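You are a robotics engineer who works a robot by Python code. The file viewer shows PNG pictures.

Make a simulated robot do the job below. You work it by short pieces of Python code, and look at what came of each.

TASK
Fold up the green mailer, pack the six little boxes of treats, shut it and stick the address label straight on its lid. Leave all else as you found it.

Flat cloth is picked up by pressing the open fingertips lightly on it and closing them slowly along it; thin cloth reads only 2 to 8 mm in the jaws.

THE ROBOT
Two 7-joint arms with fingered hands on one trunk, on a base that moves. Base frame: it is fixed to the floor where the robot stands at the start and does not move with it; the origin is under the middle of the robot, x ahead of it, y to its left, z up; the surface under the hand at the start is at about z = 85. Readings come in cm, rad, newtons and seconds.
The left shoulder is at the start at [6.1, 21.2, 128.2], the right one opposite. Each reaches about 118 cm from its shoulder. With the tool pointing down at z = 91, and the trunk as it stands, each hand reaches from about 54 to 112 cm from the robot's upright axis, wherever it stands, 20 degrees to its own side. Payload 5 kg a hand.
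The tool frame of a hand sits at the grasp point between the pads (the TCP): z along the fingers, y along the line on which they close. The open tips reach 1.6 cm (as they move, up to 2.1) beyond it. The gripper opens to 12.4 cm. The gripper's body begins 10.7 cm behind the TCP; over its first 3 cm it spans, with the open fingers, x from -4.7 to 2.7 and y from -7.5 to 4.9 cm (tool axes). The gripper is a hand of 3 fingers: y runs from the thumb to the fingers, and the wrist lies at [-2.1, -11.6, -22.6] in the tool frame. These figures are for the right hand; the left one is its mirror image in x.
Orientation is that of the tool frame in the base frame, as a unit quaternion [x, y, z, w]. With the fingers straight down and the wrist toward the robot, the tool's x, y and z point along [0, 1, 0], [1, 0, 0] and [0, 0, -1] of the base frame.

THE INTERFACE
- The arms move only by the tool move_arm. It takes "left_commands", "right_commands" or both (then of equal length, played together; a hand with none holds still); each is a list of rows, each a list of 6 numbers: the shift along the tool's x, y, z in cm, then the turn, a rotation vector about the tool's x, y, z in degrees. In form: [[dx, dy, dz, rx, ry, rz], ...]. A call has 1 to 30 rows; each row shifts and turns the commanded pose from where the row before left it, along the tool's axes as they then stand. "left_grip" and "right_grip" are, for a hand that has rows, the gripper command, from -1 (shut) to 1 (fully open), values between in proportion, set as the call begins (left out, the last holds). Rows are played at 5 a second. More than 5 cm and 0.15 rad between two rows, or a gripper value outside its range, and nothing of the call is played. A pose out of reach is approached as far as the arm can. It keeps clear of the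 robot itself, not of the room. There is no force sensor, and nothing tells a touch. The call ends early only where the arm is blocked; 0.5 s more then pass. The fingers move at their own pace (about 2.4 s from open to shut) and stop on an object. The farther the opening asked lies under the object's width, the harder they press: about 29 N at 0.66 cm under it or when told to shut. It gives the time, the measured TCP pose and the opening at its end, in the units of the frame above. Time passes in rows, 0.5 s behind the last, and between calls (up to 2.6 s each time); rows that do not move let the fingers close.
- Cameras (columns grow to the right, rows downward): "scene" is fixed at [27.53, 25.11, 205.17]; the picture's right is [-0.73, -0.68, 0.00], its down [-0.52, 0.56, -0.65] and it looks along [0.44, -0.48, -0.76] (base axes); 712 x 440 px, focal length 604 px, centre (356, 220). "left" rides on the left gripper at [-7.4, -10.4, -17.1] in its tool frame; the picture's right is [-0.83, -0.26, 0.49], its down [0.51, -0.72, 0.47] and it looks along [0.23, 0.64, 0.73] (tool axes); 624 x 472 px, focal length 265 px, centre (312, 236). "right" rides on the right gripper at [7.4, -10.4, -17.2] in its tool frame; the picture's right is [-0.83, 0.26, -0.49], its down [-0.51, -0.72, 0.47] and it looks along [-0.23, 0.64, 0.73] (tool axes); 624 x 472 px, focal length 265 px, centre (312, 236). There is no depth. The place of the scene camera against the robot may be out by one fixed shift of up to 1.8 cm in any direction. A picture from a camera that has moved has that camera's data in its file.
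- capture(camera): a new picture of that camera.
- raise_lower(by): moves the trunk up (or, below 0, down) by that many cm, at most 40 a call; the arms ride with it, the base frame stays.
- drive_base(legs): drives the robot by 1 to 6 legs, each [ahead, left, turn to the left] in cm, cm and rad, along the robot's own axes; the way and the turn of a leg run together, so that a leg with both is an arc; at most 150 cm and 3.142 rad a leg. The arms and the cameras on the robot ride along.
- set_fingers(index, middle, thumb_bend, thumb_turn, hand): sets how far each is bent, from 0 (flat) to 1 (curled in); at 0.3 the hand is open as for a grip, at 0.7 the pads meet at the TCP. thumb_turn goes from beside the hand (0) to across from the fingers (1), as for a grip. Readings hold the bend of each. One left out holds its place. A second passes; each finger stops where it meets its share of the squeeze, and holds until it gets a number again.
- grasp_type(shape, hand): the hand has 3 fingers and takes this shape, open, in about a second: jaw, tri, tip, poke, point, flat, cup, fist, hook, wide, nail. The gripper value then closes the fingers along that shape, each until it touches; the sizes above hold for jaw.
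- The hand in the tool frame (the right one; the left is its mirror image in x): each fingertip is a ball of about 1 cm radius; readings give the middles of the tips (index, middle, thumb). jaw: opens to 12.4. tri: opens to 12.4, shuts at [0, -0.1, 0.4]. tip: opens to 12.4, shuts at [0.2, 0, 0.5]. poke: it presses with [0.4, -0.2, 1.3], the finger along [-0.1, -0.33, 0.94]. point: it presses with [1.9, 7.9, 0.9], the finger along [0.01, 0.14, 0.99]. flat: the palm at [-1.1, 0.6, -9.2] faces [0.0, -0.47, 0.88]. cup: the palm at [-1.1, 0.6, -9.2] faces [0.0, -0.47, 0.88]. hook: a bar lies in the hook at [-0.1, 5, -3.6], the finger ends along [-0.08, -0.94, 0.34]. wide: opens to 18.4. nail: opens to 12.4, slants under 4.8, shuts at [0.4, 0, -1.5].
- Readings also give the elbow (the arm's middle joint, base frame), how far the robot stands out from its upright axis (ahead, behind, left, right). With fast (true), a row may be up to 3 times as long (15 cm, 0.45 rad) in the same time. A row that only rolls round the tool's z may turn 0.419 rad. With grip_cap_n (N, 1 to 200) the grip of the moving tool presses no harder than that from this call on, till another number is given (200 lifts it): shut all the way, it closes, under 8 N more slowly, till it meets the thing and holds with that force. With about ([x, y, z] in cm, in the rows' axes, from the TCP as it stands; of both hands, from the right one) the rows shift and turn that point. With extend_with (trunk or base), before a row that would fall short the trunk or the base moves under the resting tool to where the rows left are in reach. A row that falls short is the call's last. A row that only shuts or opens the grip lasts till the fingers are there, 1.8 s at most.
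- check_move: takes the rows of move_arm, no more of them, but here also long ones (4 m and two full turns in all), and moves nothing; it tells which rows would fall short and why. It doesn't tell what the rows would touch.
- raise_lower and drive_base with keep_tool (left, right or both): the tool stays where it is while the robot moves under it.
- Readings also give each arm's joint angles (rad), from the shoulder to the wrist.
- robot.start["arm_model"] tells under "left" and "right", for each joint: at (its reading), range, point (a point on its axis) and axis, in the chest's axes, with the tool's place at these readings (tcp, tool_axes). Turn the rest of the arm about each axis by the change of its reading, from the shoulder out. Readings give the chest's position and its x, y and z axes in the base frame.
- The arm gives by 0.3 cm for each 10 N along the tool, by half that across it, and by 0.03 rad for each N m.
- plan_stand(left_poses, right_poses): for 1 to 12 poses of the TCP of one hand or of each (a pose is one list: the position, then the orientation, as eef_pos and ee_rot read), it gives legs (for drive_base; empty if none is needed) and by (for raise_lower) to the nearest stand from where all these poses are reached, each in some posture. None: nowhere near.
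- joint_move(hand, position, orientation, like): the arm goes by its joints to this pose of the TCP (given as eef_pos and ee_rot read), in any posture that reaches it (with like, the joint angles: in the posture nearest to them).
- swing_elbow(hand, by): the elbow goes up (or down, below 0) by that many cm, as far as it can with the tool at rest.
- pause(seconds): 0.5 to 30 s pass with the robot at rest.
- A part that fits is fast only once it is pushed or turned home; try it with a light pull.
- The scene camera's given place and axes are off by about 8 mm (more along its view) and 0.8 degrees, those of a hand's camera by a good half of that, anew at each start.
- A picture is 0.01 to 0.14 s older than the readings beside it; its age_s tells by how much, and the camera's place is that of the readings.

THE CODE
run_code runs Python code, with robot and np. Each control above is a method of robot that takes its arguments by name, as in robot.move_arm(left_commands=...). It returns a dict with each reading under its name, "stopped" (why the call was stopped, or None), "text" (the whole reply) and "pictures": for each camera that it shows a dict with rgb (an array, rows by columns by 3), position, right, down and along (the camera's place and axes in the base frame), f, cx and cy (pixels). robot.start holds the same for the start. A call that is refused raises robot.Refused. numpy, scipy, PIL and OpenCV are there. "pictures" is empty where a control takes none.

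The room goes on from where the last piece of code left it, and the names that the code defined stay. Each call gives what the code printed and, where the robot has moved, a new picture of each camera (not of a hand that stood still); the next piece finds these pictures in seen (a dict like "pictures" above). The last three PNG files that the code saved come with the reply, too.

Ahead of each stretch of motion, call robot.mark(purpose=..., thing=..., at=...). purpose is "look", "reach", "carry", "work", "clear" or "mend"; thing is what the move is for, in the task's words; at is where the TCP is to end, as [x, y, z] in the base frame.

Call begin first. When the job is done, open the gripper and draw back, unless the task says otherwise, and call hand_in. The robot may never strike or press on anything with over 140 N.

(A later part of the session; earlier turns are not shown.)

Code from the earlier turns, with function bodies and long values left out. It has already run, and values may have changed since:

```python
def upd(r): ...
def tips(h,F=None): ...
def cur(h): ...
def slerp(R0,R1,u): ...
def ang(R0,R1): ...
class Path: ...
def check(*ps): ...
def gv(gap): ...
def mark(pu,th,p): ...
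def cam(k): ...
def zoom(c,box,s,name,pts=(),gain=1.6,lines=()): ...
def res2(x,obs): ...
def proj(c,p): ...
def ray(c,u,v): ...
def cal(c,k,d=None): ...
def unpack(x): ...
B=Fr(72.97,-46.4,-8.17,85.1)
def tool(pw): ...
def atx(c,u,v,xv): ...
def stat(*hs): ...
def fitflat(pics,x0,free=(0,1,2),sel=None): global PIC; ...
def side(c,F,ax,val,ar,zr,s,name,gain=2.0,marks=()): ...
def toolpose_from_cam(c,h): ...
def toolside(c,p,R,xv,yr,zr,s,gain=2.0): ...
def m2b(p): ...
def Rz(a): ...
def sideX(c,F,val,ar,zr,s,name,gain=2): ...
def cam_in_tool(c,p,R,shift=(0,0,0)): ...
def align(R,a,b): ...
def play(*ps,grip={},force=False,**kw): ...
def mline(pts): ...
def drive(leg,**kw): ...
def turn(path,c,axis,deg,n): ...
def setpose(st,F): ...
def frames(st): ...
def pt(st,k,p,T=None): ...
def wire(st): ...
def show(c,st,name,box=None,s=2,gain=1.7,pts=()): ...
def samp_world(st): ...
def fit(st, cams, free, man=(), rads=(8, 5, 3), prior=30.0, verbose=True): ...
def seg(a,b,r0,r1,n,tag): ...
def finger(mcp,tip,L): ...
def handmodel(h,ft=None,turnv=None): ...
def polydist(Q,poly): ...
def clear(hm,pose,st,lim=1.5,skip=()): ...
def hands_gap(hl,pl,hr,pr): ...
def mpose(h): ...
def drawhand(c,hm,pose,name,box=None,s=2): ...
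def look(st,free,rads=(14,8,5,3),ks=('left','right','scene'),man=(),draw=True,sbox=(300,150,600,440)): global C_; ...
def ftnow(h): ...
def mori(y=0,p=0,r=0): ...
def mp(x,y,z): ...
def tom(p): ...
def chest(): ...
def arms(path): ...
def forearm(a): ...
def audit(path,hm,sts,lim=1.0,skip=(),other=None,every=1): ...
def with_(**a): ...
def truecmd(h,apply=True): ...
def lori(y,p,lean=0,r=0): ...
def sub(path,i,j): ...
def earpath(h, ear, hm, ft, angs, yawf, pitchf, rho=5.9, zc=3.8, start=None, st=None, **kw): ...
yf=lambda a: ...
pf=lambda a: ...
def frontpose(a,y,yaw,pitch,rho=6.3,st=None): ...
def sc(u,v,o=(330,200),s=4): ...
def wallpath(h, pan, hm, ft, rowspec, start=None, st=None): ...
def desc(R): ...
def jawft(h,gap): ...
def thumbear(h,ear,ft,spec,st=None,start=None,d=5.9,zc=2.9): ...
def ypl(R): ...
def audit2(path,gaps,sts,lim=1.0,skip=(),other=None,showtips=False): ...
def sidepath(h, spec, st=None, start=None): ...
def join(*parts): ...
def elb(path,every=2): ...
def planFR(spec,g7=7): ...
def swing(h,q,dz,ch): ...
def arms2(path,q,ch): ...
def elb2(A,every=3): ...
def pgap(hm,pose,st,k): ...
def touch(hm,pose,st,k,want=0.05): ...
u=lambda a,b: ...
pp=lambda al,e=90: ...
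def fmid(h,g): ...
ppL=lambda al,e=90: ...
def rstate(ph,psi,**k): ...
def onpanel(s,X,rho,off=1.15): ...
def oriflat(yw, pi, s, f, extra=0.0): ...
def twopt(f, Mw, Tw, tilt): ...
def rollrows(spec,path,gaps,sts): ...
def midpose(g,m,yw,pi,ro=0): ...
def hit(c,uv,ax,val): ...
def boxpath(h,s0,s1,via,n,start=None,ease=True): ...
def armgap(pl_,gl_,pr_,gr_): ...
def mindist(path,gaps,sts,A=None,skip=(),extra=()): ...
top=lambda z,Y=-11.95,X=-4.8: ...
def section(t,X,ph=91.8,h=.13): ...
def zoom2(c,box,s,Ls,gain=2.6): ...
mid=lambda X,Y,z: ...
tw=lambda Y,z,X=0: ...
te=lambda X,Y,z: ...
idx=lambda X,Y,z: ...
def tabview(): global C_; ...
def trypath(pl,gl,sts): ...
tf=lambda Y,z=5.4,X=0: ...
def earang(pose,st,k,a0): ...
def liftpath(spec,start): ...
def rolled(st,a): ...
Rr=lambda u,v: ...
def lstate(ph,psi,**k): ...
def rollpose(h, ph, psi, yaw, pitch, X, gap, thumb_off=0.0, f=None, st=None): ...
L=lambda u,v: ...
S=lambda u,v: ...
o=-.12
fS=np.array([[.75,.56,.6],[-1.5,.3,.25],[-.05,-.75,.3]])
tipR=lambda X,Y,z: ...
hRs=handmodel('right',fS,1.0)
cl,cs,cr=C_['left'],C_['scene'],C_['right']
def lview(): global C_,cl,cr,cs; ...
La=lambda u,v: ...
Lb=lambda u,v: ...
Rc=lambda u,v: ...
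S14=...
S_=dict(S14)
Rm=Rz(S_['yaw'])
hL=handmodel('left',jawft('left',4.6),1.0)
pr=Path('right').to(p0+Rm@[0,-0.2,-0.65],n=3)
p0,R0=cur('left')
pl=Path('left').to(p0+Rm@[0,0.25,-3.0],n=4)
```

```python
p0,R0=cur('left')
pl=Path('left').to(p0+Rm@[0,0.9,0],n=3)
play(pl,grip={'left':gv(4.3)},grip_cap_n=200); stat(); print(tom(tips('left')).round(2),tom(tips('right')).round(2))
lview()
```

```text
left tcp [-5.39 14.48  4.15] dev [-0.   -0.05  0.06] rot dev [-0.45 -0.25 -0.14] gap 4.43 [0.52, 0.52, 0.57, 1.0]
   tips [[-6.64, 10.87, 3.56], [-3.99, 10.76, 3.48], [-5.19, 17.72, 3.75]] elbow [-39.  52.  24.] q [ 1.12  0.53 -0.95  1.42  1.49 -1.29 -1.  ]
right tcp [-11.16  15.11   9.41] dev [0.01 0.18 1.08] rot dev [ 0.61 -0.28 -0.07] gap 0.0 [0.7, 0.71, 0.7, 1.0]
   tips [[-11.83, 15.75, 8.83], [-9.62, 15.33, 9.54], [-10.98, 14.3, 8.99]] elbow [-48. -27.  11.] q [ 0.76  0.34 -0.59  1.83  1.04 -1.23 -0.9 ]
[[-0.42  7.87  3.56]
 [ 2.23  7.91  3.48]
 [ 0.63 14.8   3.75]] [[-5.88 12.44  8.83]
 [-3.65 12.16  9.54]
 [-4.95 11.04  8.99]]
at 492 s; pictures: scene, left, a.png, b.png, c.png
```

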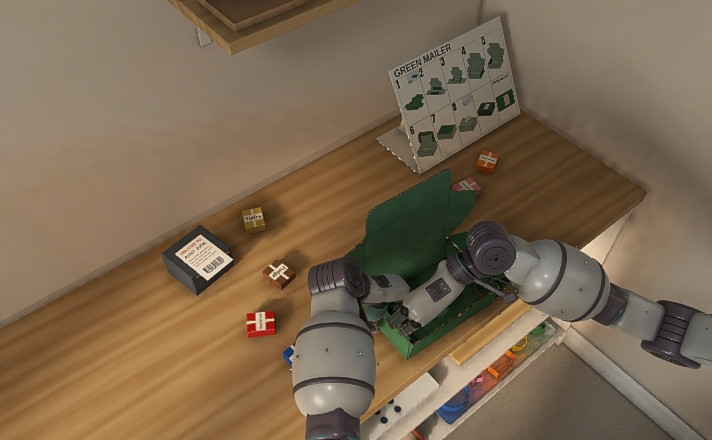

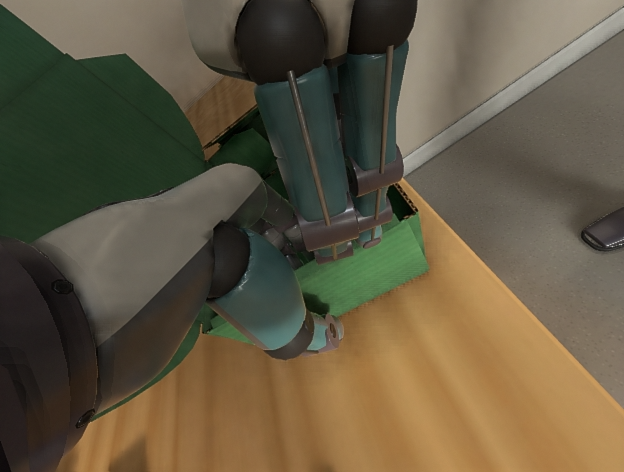

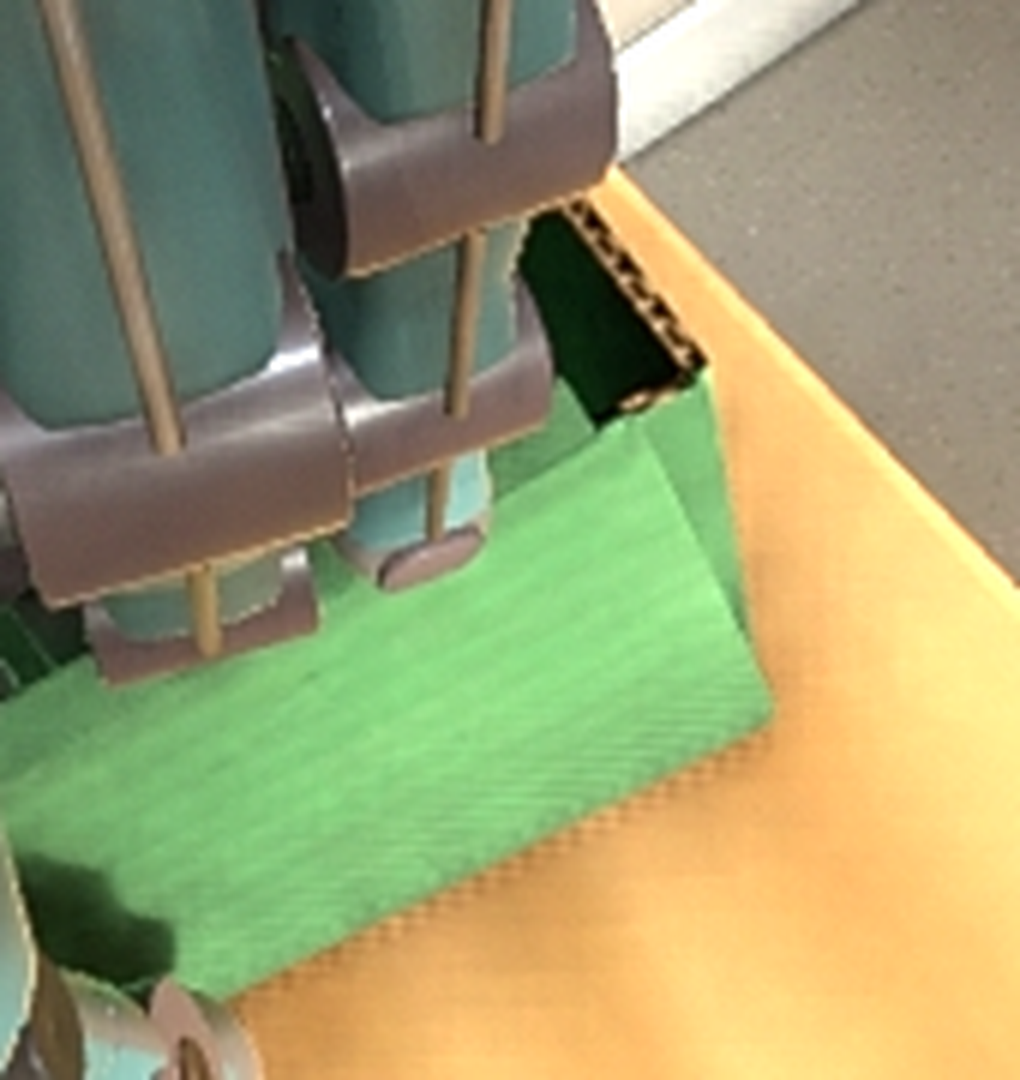

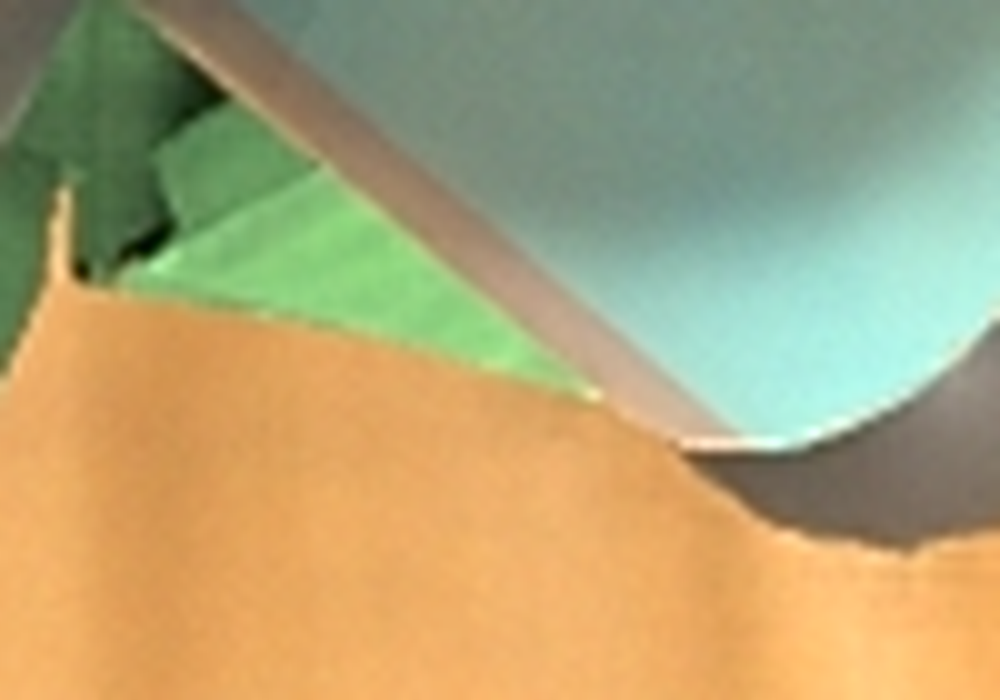

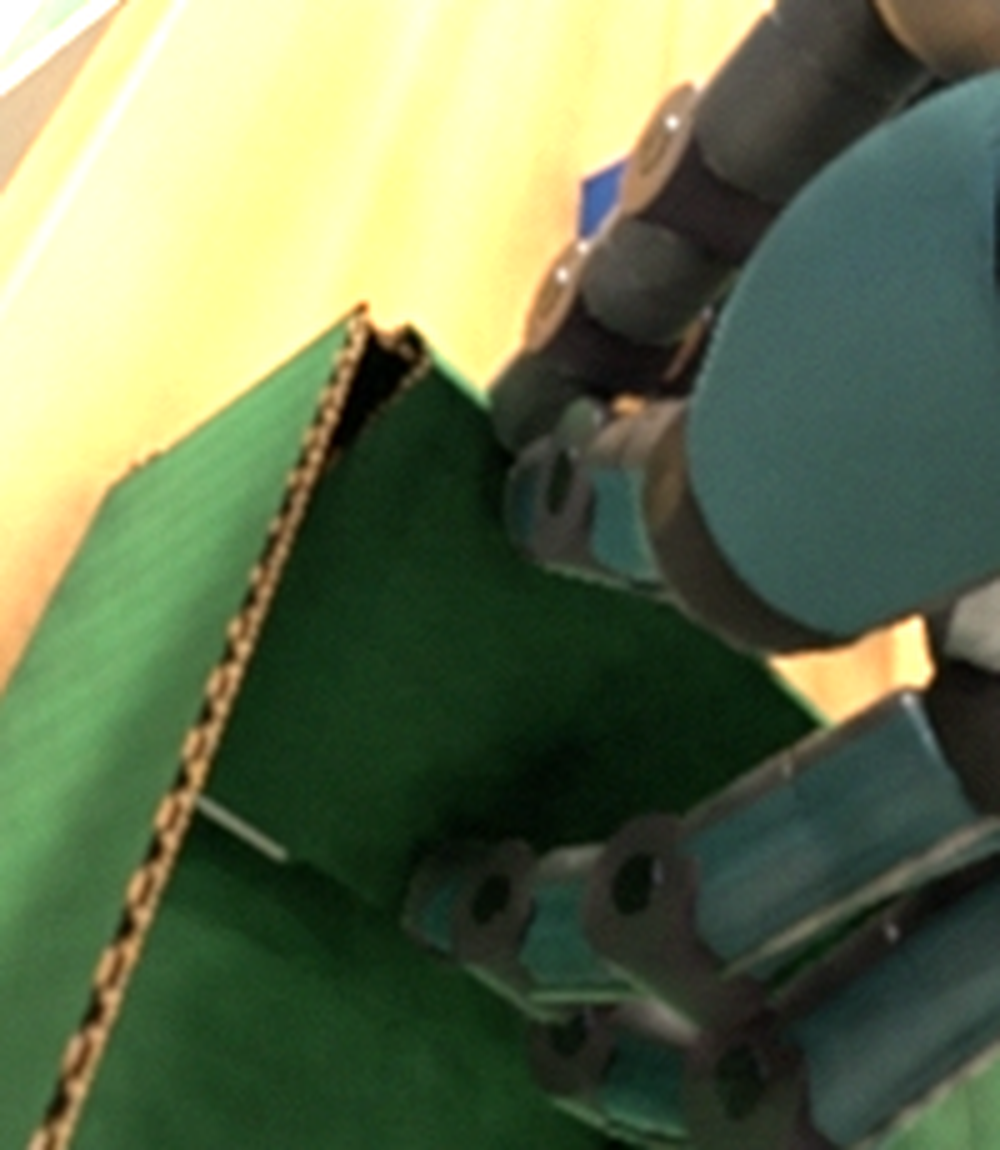

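```python
p0,R0=cur('left')
pl=Path('left').to(p0+Rm@[0,1.3,0],n=4)
play(pl); stat(); print(tom(tips('left')).round(2),tom(tips('right')).round(2))
lview()
```

```text
left tcp [-5.33 15.9   3.96] dev [-0.02  0.07 -0.13] rot dev [-0.45 -0.25 -0.02] gap 4.46 [0.52, 0.52, 0.55, 1.0]
   tips [[-6.41, 12.34, 3.38], [-3.91, 12.19, 3.27], [-5.11, 19.21, 3.47]] elbow [-40.  52.  24.] q [ 1.12  0.54 -0.94  1.42  1.5  -1.3  -1.02]
right tcp [-11.28  15.05   9.46] dev [-0.11  0.13  1.13] rot dev [ 0.61 -0.28 -0.07] gap 0.0 [0.7, 0.71, 0.7, 1.0]
   tips [[-11.83, 15.7, 8.76], [-9.74, 15.28, 9.59], [-11.1, 14.24, 9.04]] elbow [-48. -26.  11.] q [ 0.76  0.34 -0.59  1.83  1.04 -1.23 -0.9 ]
[[-0.28  9.35  3.38]
 [ 2.22  9.35  3.27]
 [ 0.62 16.29  3.47]] [[-5.89 12.39  8.76]
 [-3.77 12.09  9.59]
 [-5.07 10.98  9.04]]
at 497 s; pictures: scene, left, a.png, b.png, c.png
```

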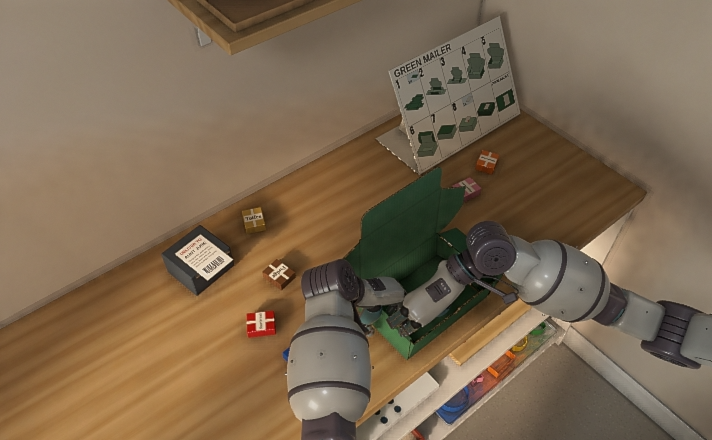

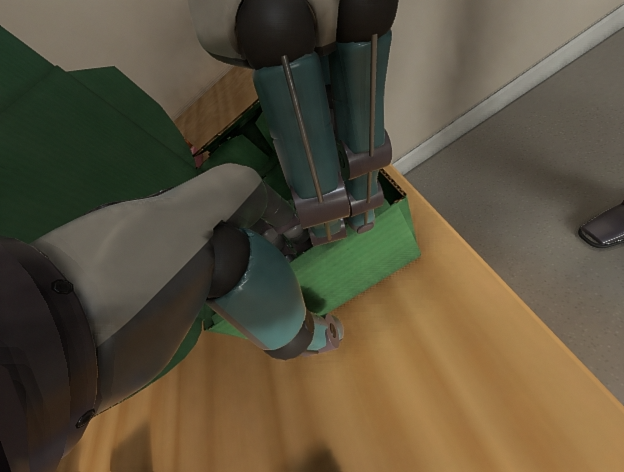

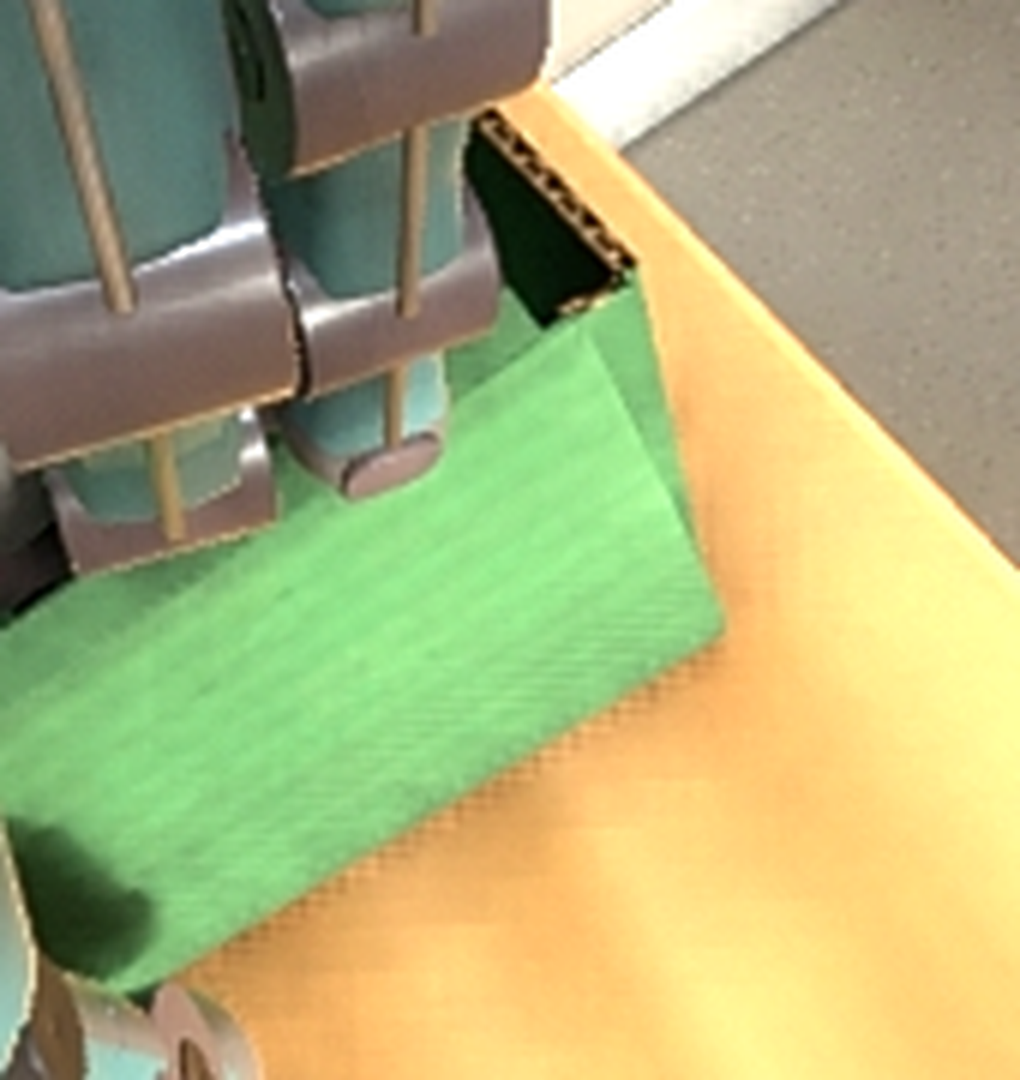

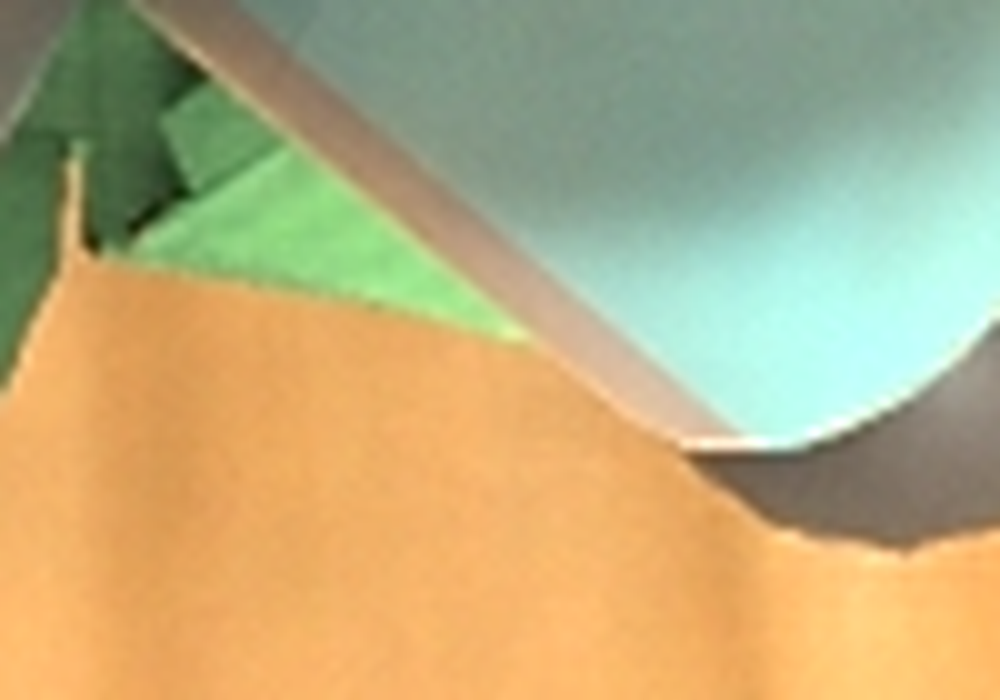

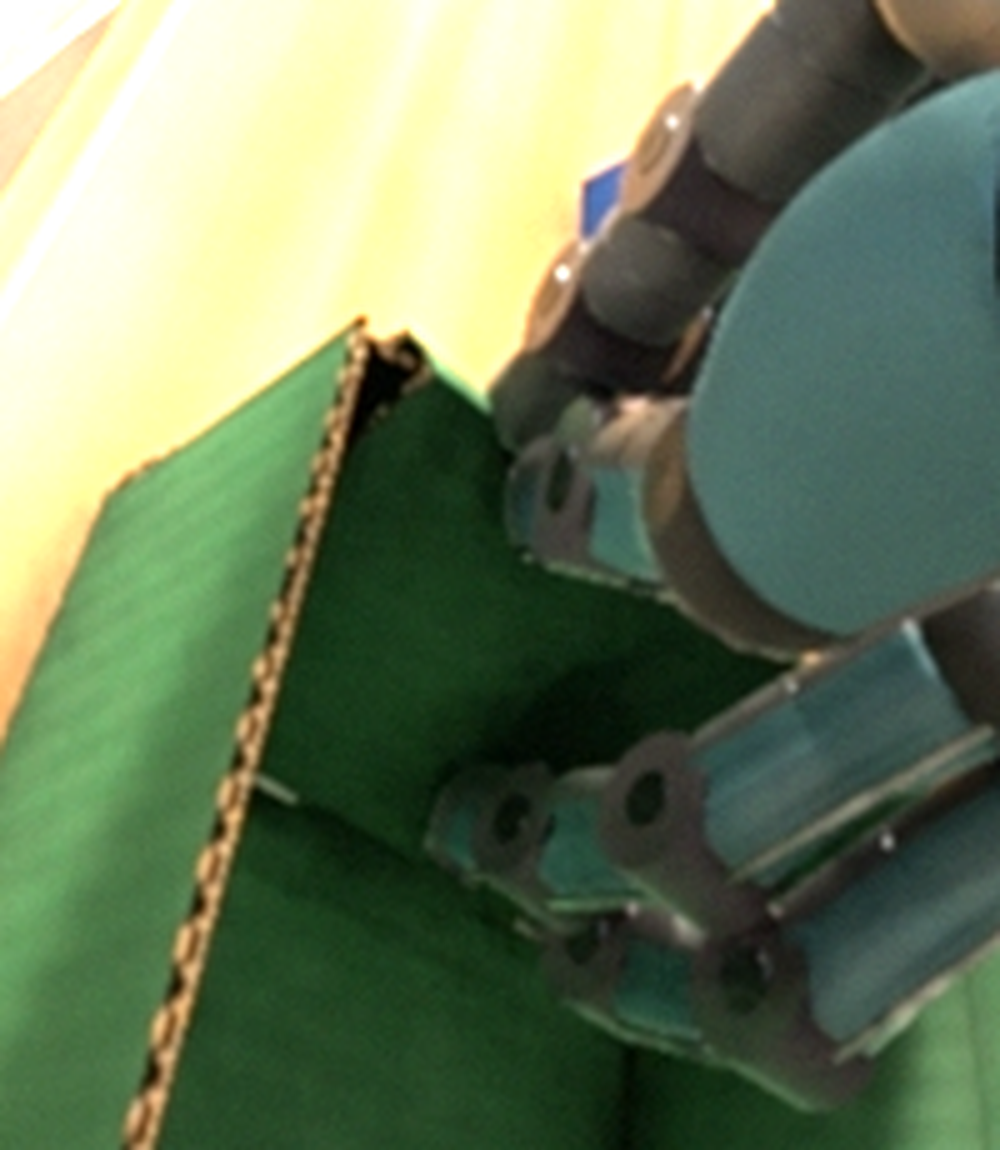

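```python
upd(robot.set_fingers(index=.72,middle=.72,thumb_bend=.69,hand='left')); stat()
S15=look(dict(S14,yaw=1.5,x=S14['x']+0.9,y=S14['y']+0.7,spineL=75,innerL=100,sideL=90),['x','y','yaw','front','back','lid'],ks=('left','scene'),draw=False)
S_=dict(S15); Rm=Rz(S_['yaw']); print(tom(tips('left')).round(2),tom(tips('right')).round(2))
lview(); show(cl,S15,'b.png',(180,100,480,380),4); print(ftnow('left').round(2))
```

```text
left tcp [-5.32 15.79  3.99] dev [-0.   -0.04 -0.1 ] rot dev [-0.22 -0.13 -0.14] gap 2.22 [0.59, 0.64, 0.69, 1.0]
   tips [[-6.34, 13.42, 3.33], [-3.83, 13.7, 3.58], [-5.45, 17.07, 3.58]] elbow [-39.  52.  24.] q [ 1.12  0.54 -0.95  1.42  1.5  -1.3  -1.01]
right tcp [-11.23  14.98   9.44] dev [-0.06  0.05  1.11] rot dev [ 0.48 -0.3   0.03] gap 0.0 [0.7, 0.71, 0.7, 1.0]
   tips [[-11.89, 15.65, 8.75], [-9.69, 15.21, 9.57], [-11.02, 14.23, 9.05]] elbow [-48. -26.  12.] q [ 0.76  0.34 -0.59  1.83  1.04 -1.23 -0.9 ]
204 pts, med res 0.43; x -5.05(0.0), y 3.54(0.0), yaw 4.20(0.1), front 85.64(0.5), back 82.85(0.6), lid 6.10(0.7)
[[-0.56  9.95  3.33]
 [ 1.96 10.05  3.58]
 [ 0.59 13.52  3.58]] [[-5.94 12.58  8.75]
 [-3.77 11.97  9.57]
 [-5.17 11.1   9.05]]
[[-0.71  2.37  0.7 ]
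 [ 1.67  2.    0.4 ]
 [-0.11 -1.32  0.38]]
at 501 s; pictures: scene, left, a.png, c.png, b.png
```

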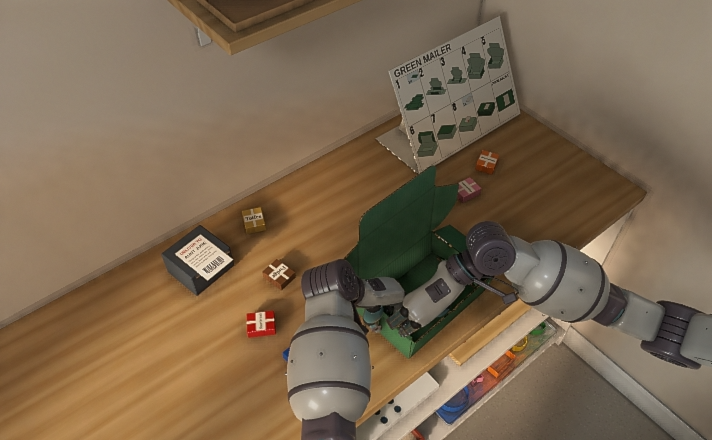

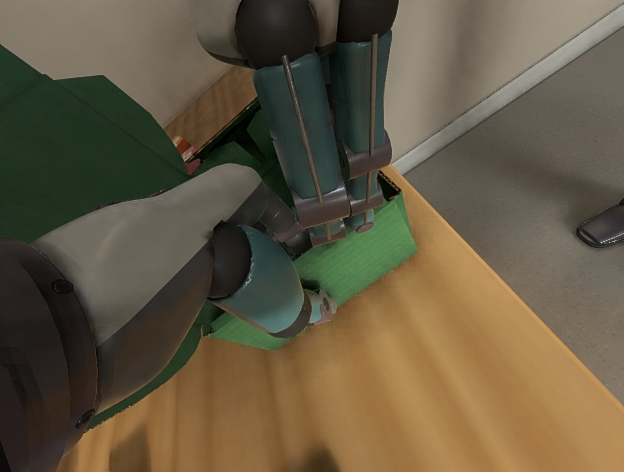

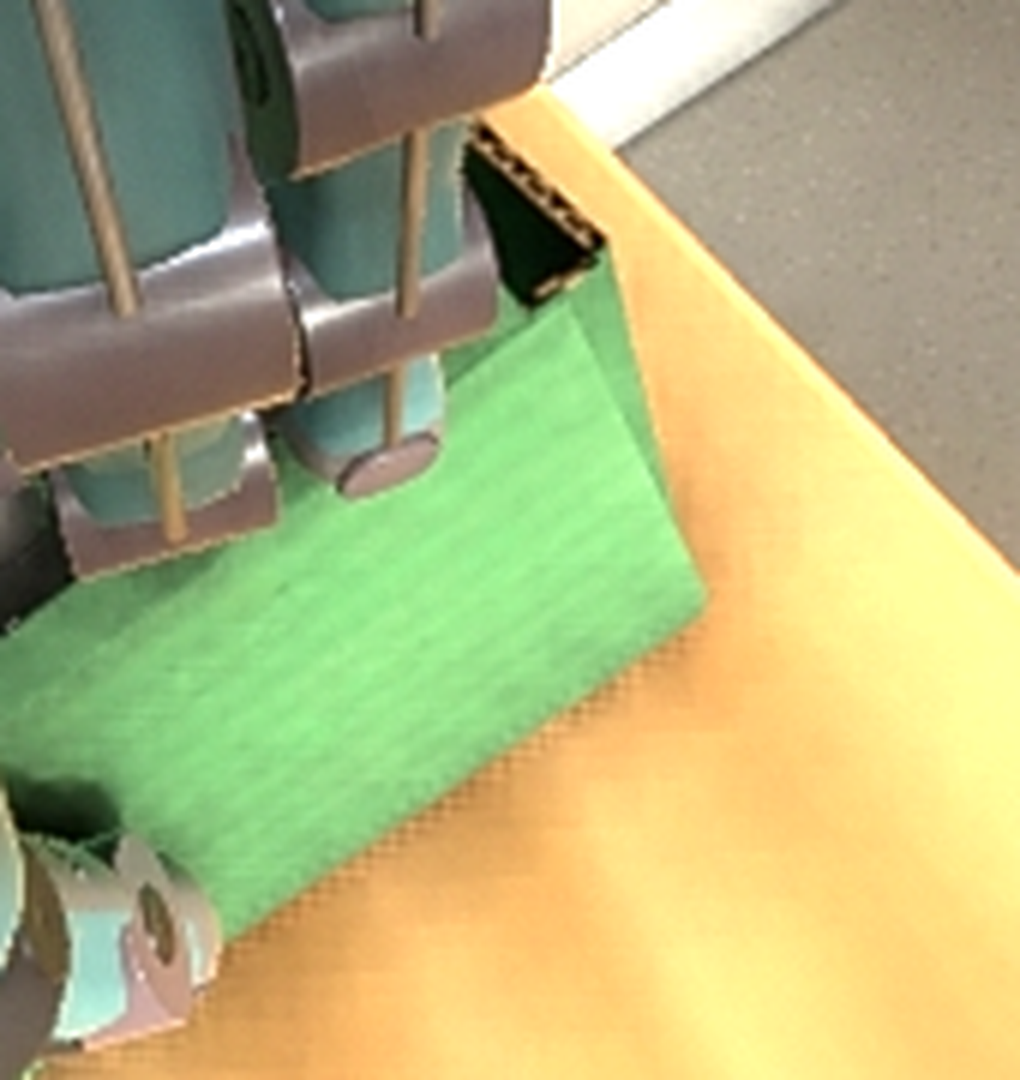

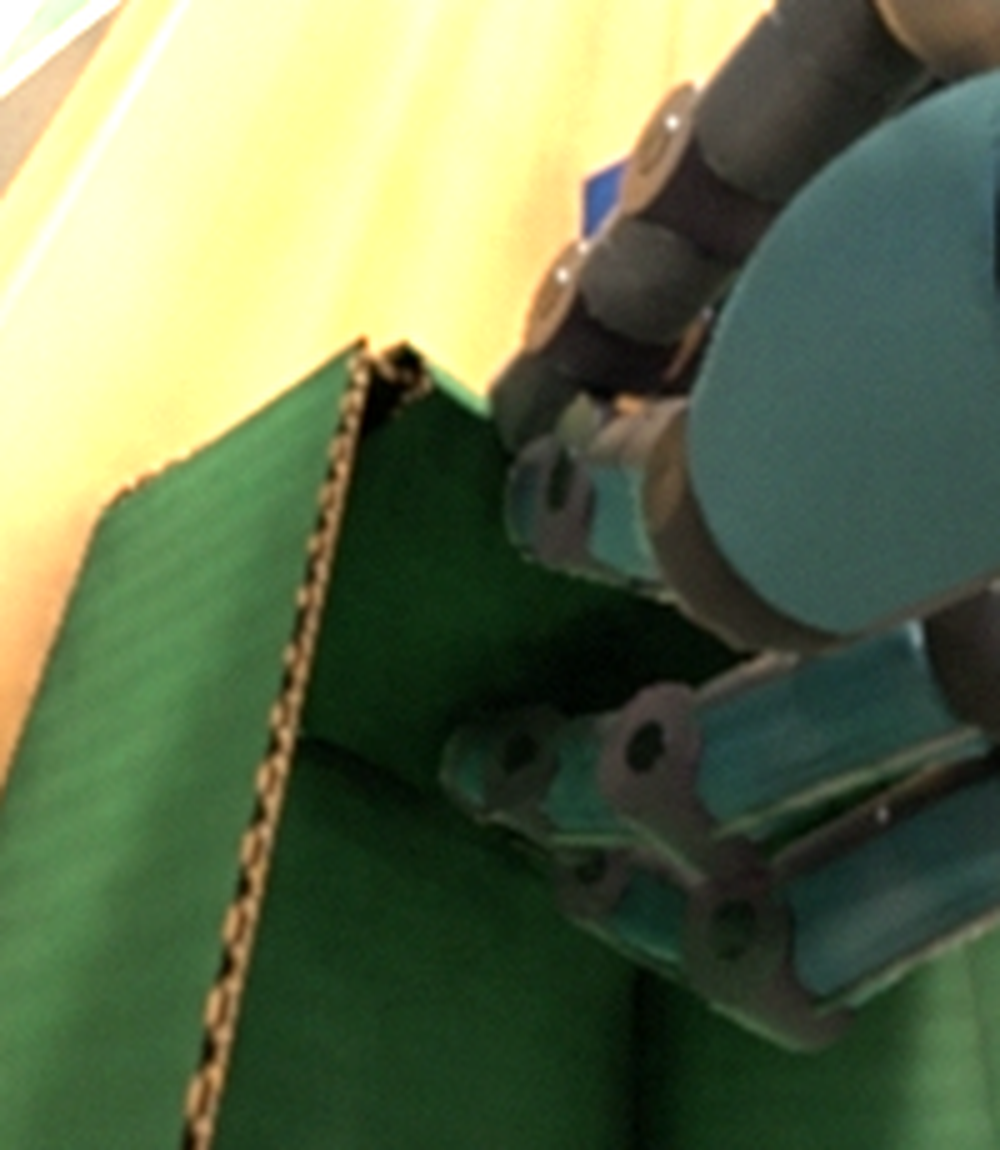

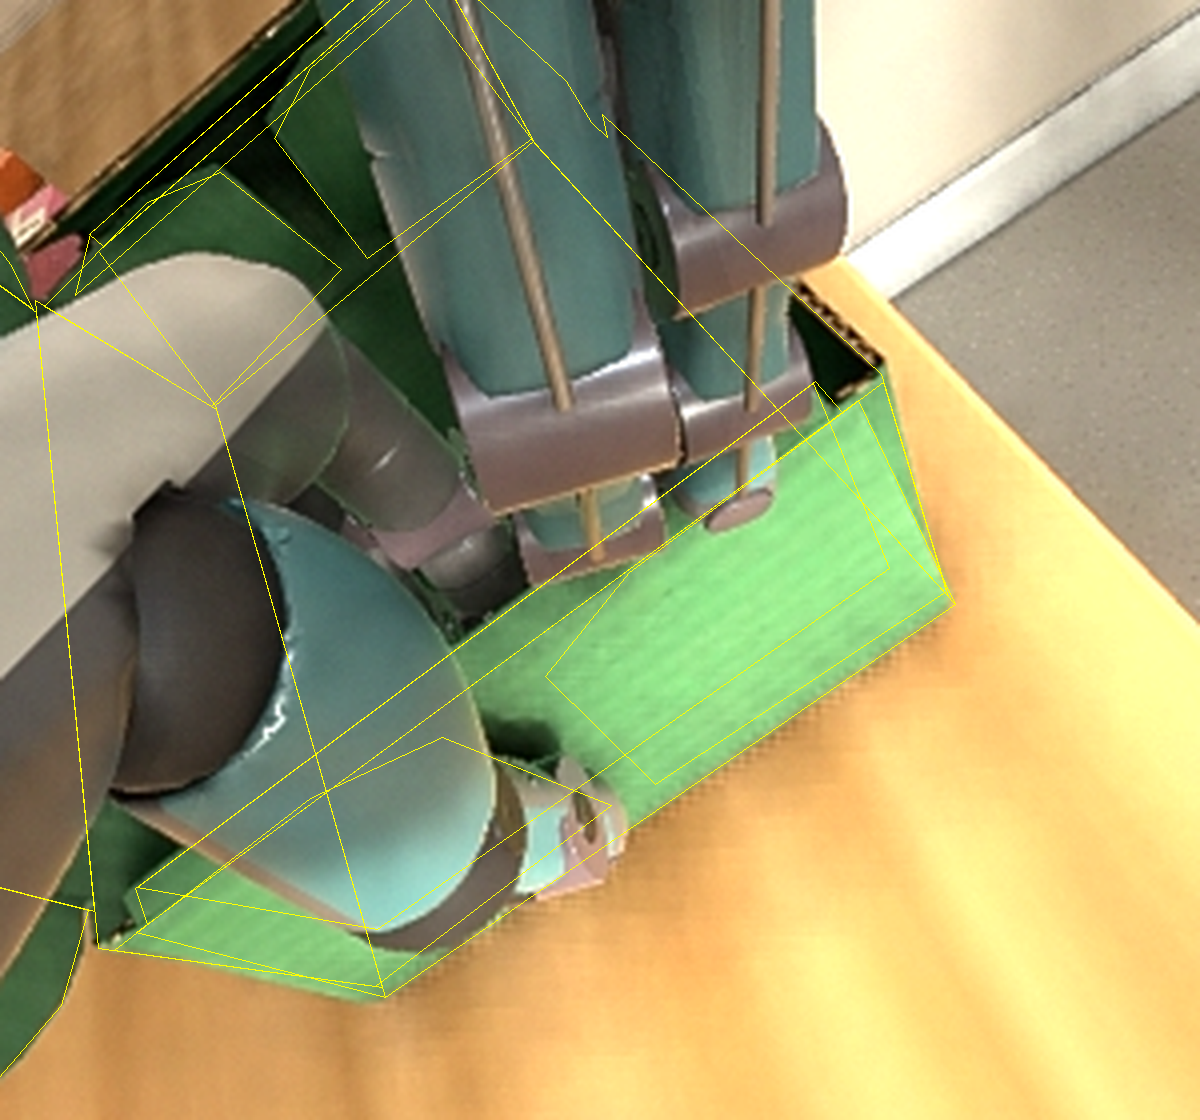

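```python
p0,R0=cur('right'); print(tom(p0+R0@fS[0]))
pr=Path('right').to(mp(-5.9,12.35,9.3)-R0@fS[0],n=3).wait(3)
play(pr); stat(); print(tom(tips('left')).round(2),tom(tips('right')).round(2))
lview(); print(ftnow('left').round(2))
```

```text
[-5.74 12.54  7.65]
left tcp [-5.06 15.69  4.  ] dev [ 0.25 -0.14 -0.09] rot dev [-0.45 -0.14 -0.14] gap 2.12 [0.59, 0.64, 0.69, 1.0]
   tips [[-6.08, 13.31, 3.35], [-3.58, 13.6, 3.6], [-5.2, 16.77, 3.77]] elbow [-39.  52.  24.] q [ 1.12  0.54 -0.95  1.42  1.5  -1.3  -1.01]
right tcp [-11.37  14.52   9.93] dev [-0.06 -0.2  -0.05] rot dev [ 0.02 -0.07 -0.13] gap 0.0 [0.7, 0.71, 0.7, 1.0]
   tips [[-12.05, 15.14, 9.24], [-9.7, 14.87, 10.09], [-11.17, 14.02, 9.71]] elbow [-48. -27.  12.] q [ 0.76  0.35 -0.59  1.84  1.04 -1.24 -0.89]
[[-0.31  9.82  3.35]
 [ 2.21  9.92  3.6 ]
 [ 0.82 13.2   3.77]] [[-6.14 12.08  9.24]
 [-3.81 11.64 10.09]
 [-5.34 10.9   9.71]]
[[-0.97  2.27  0.72]
 [ 1.41  1.91  0.42]
 [-0.43 -1.19  0.29]]
at 504 s; pictures: scene, right, a.png, b.png, c.png
```

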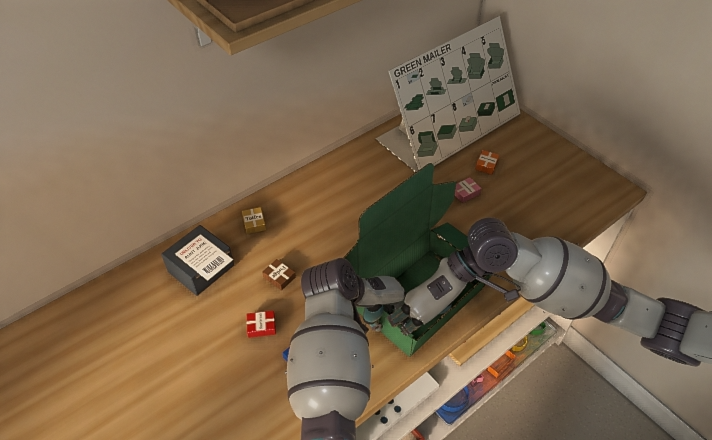

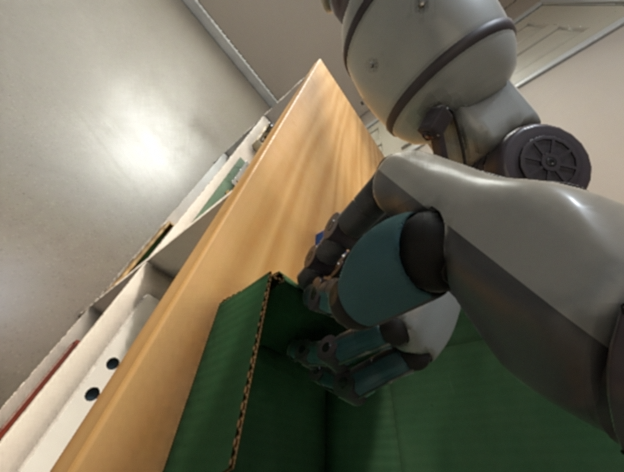

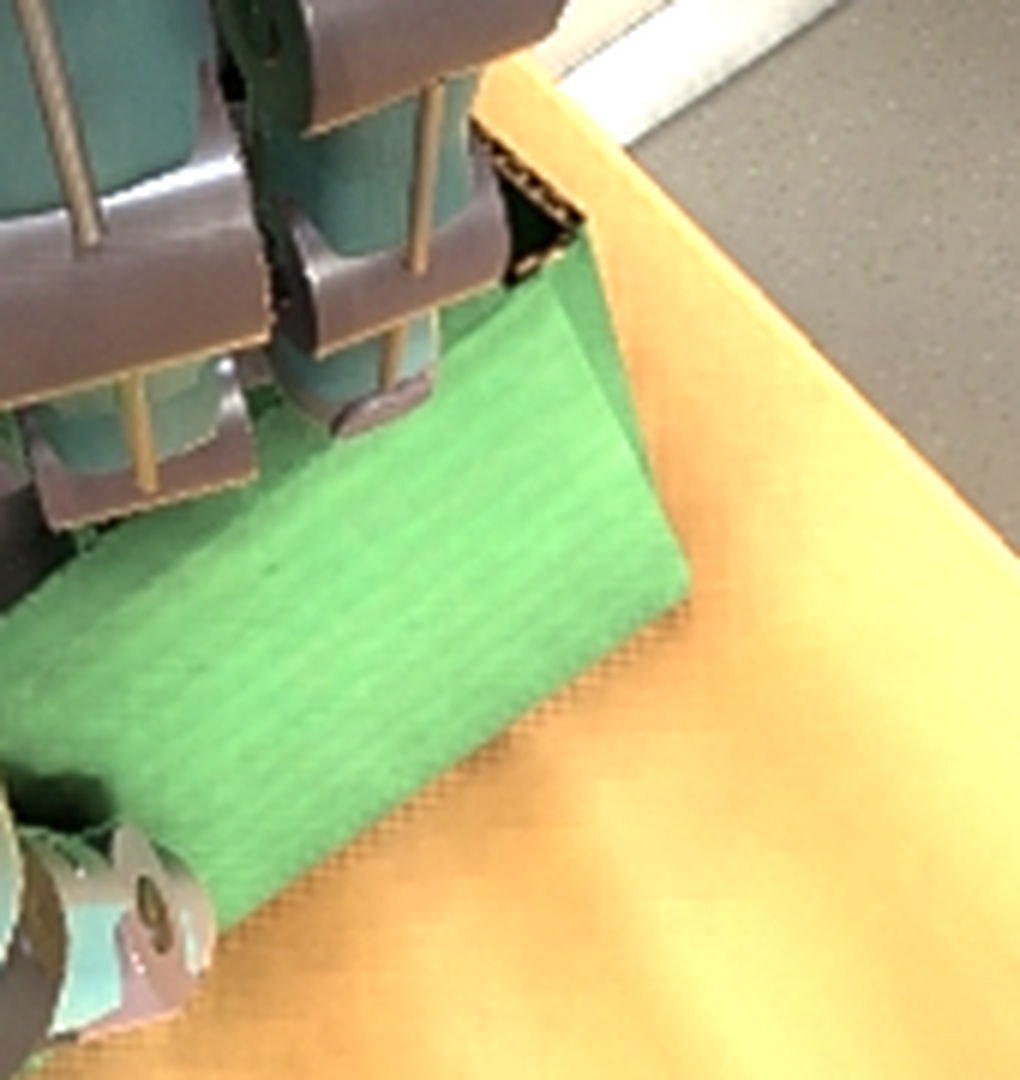

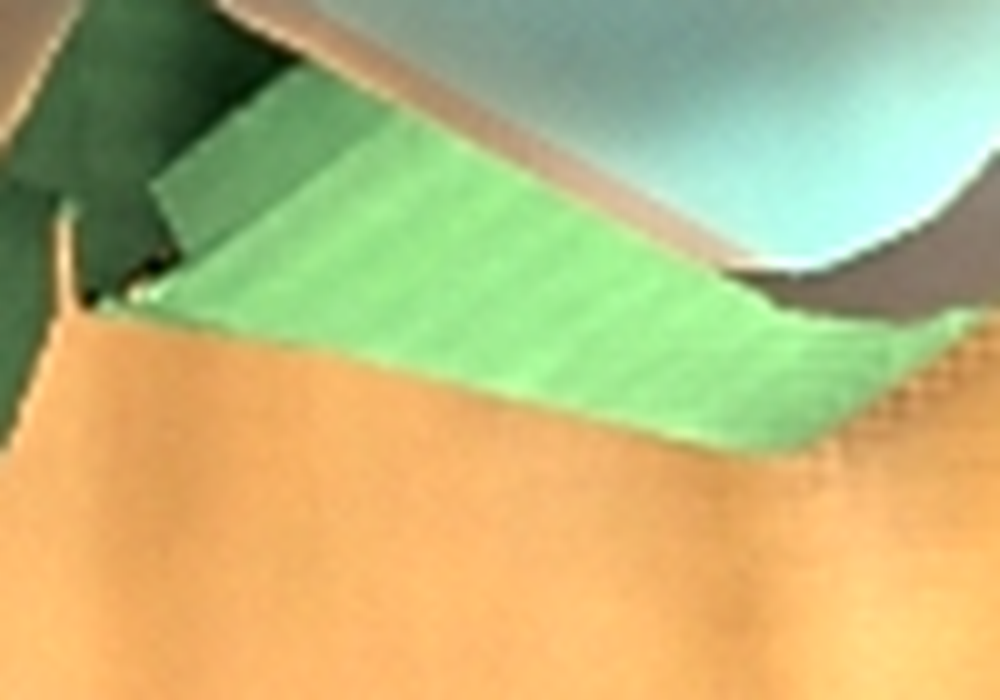

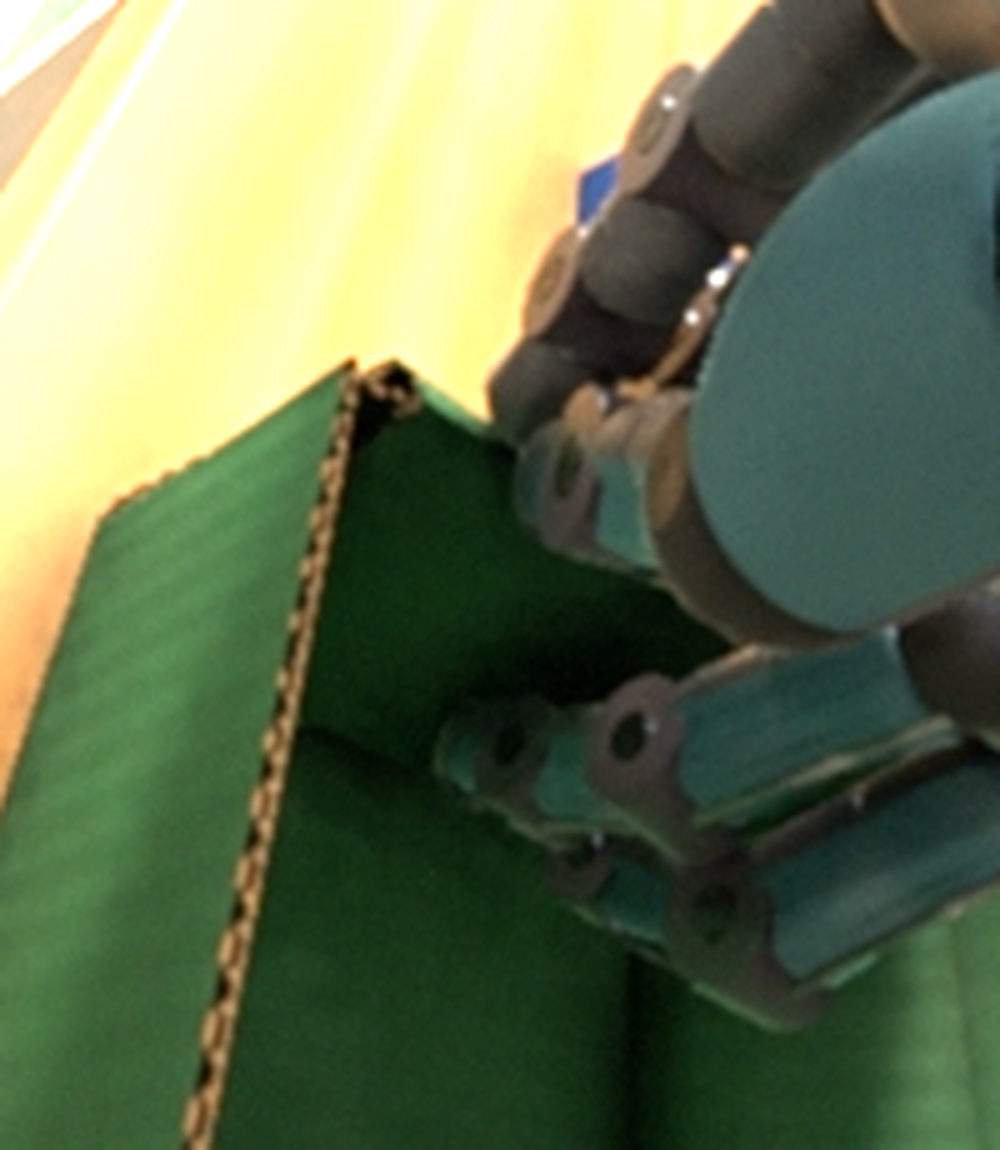

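```python
play(Path('left').wait(2),grip={'left':-1},grip_cap_n=200); stat('left'); print(tom(tips('left')).round(2))
lview(); print(ftnow('left').round(2))
```

```text
left tcp [-5.24 15.8   3.84] dev [ 0.08 -0.04 -0.25] rot dev [-0.34 -0.13  0.09] gap 1.11 [0.63, 0.65, 0.72, 1.0]
   tips [[-6.06, 13.87, 3.17], [-3.88, 13.9, 3.45], [-5.3, 16.68, 3.43]] elbow [-39.  52.  24.] q [ 1.12  0.54 -0.94  1.42  1.5  -1.3  -1.01]
[[-0.25 10.37  3.17]
 [ 1.93 10.24  3.45]
 [ 0.71 13.12  3.43]]
[[-0.97  2.    0.45]
 [ 1.54  1.82  0.25]
 [-0.2  -0.9   0.13]]
at 509 s; pictures: scene, left, a.png, b.png, c.png
```

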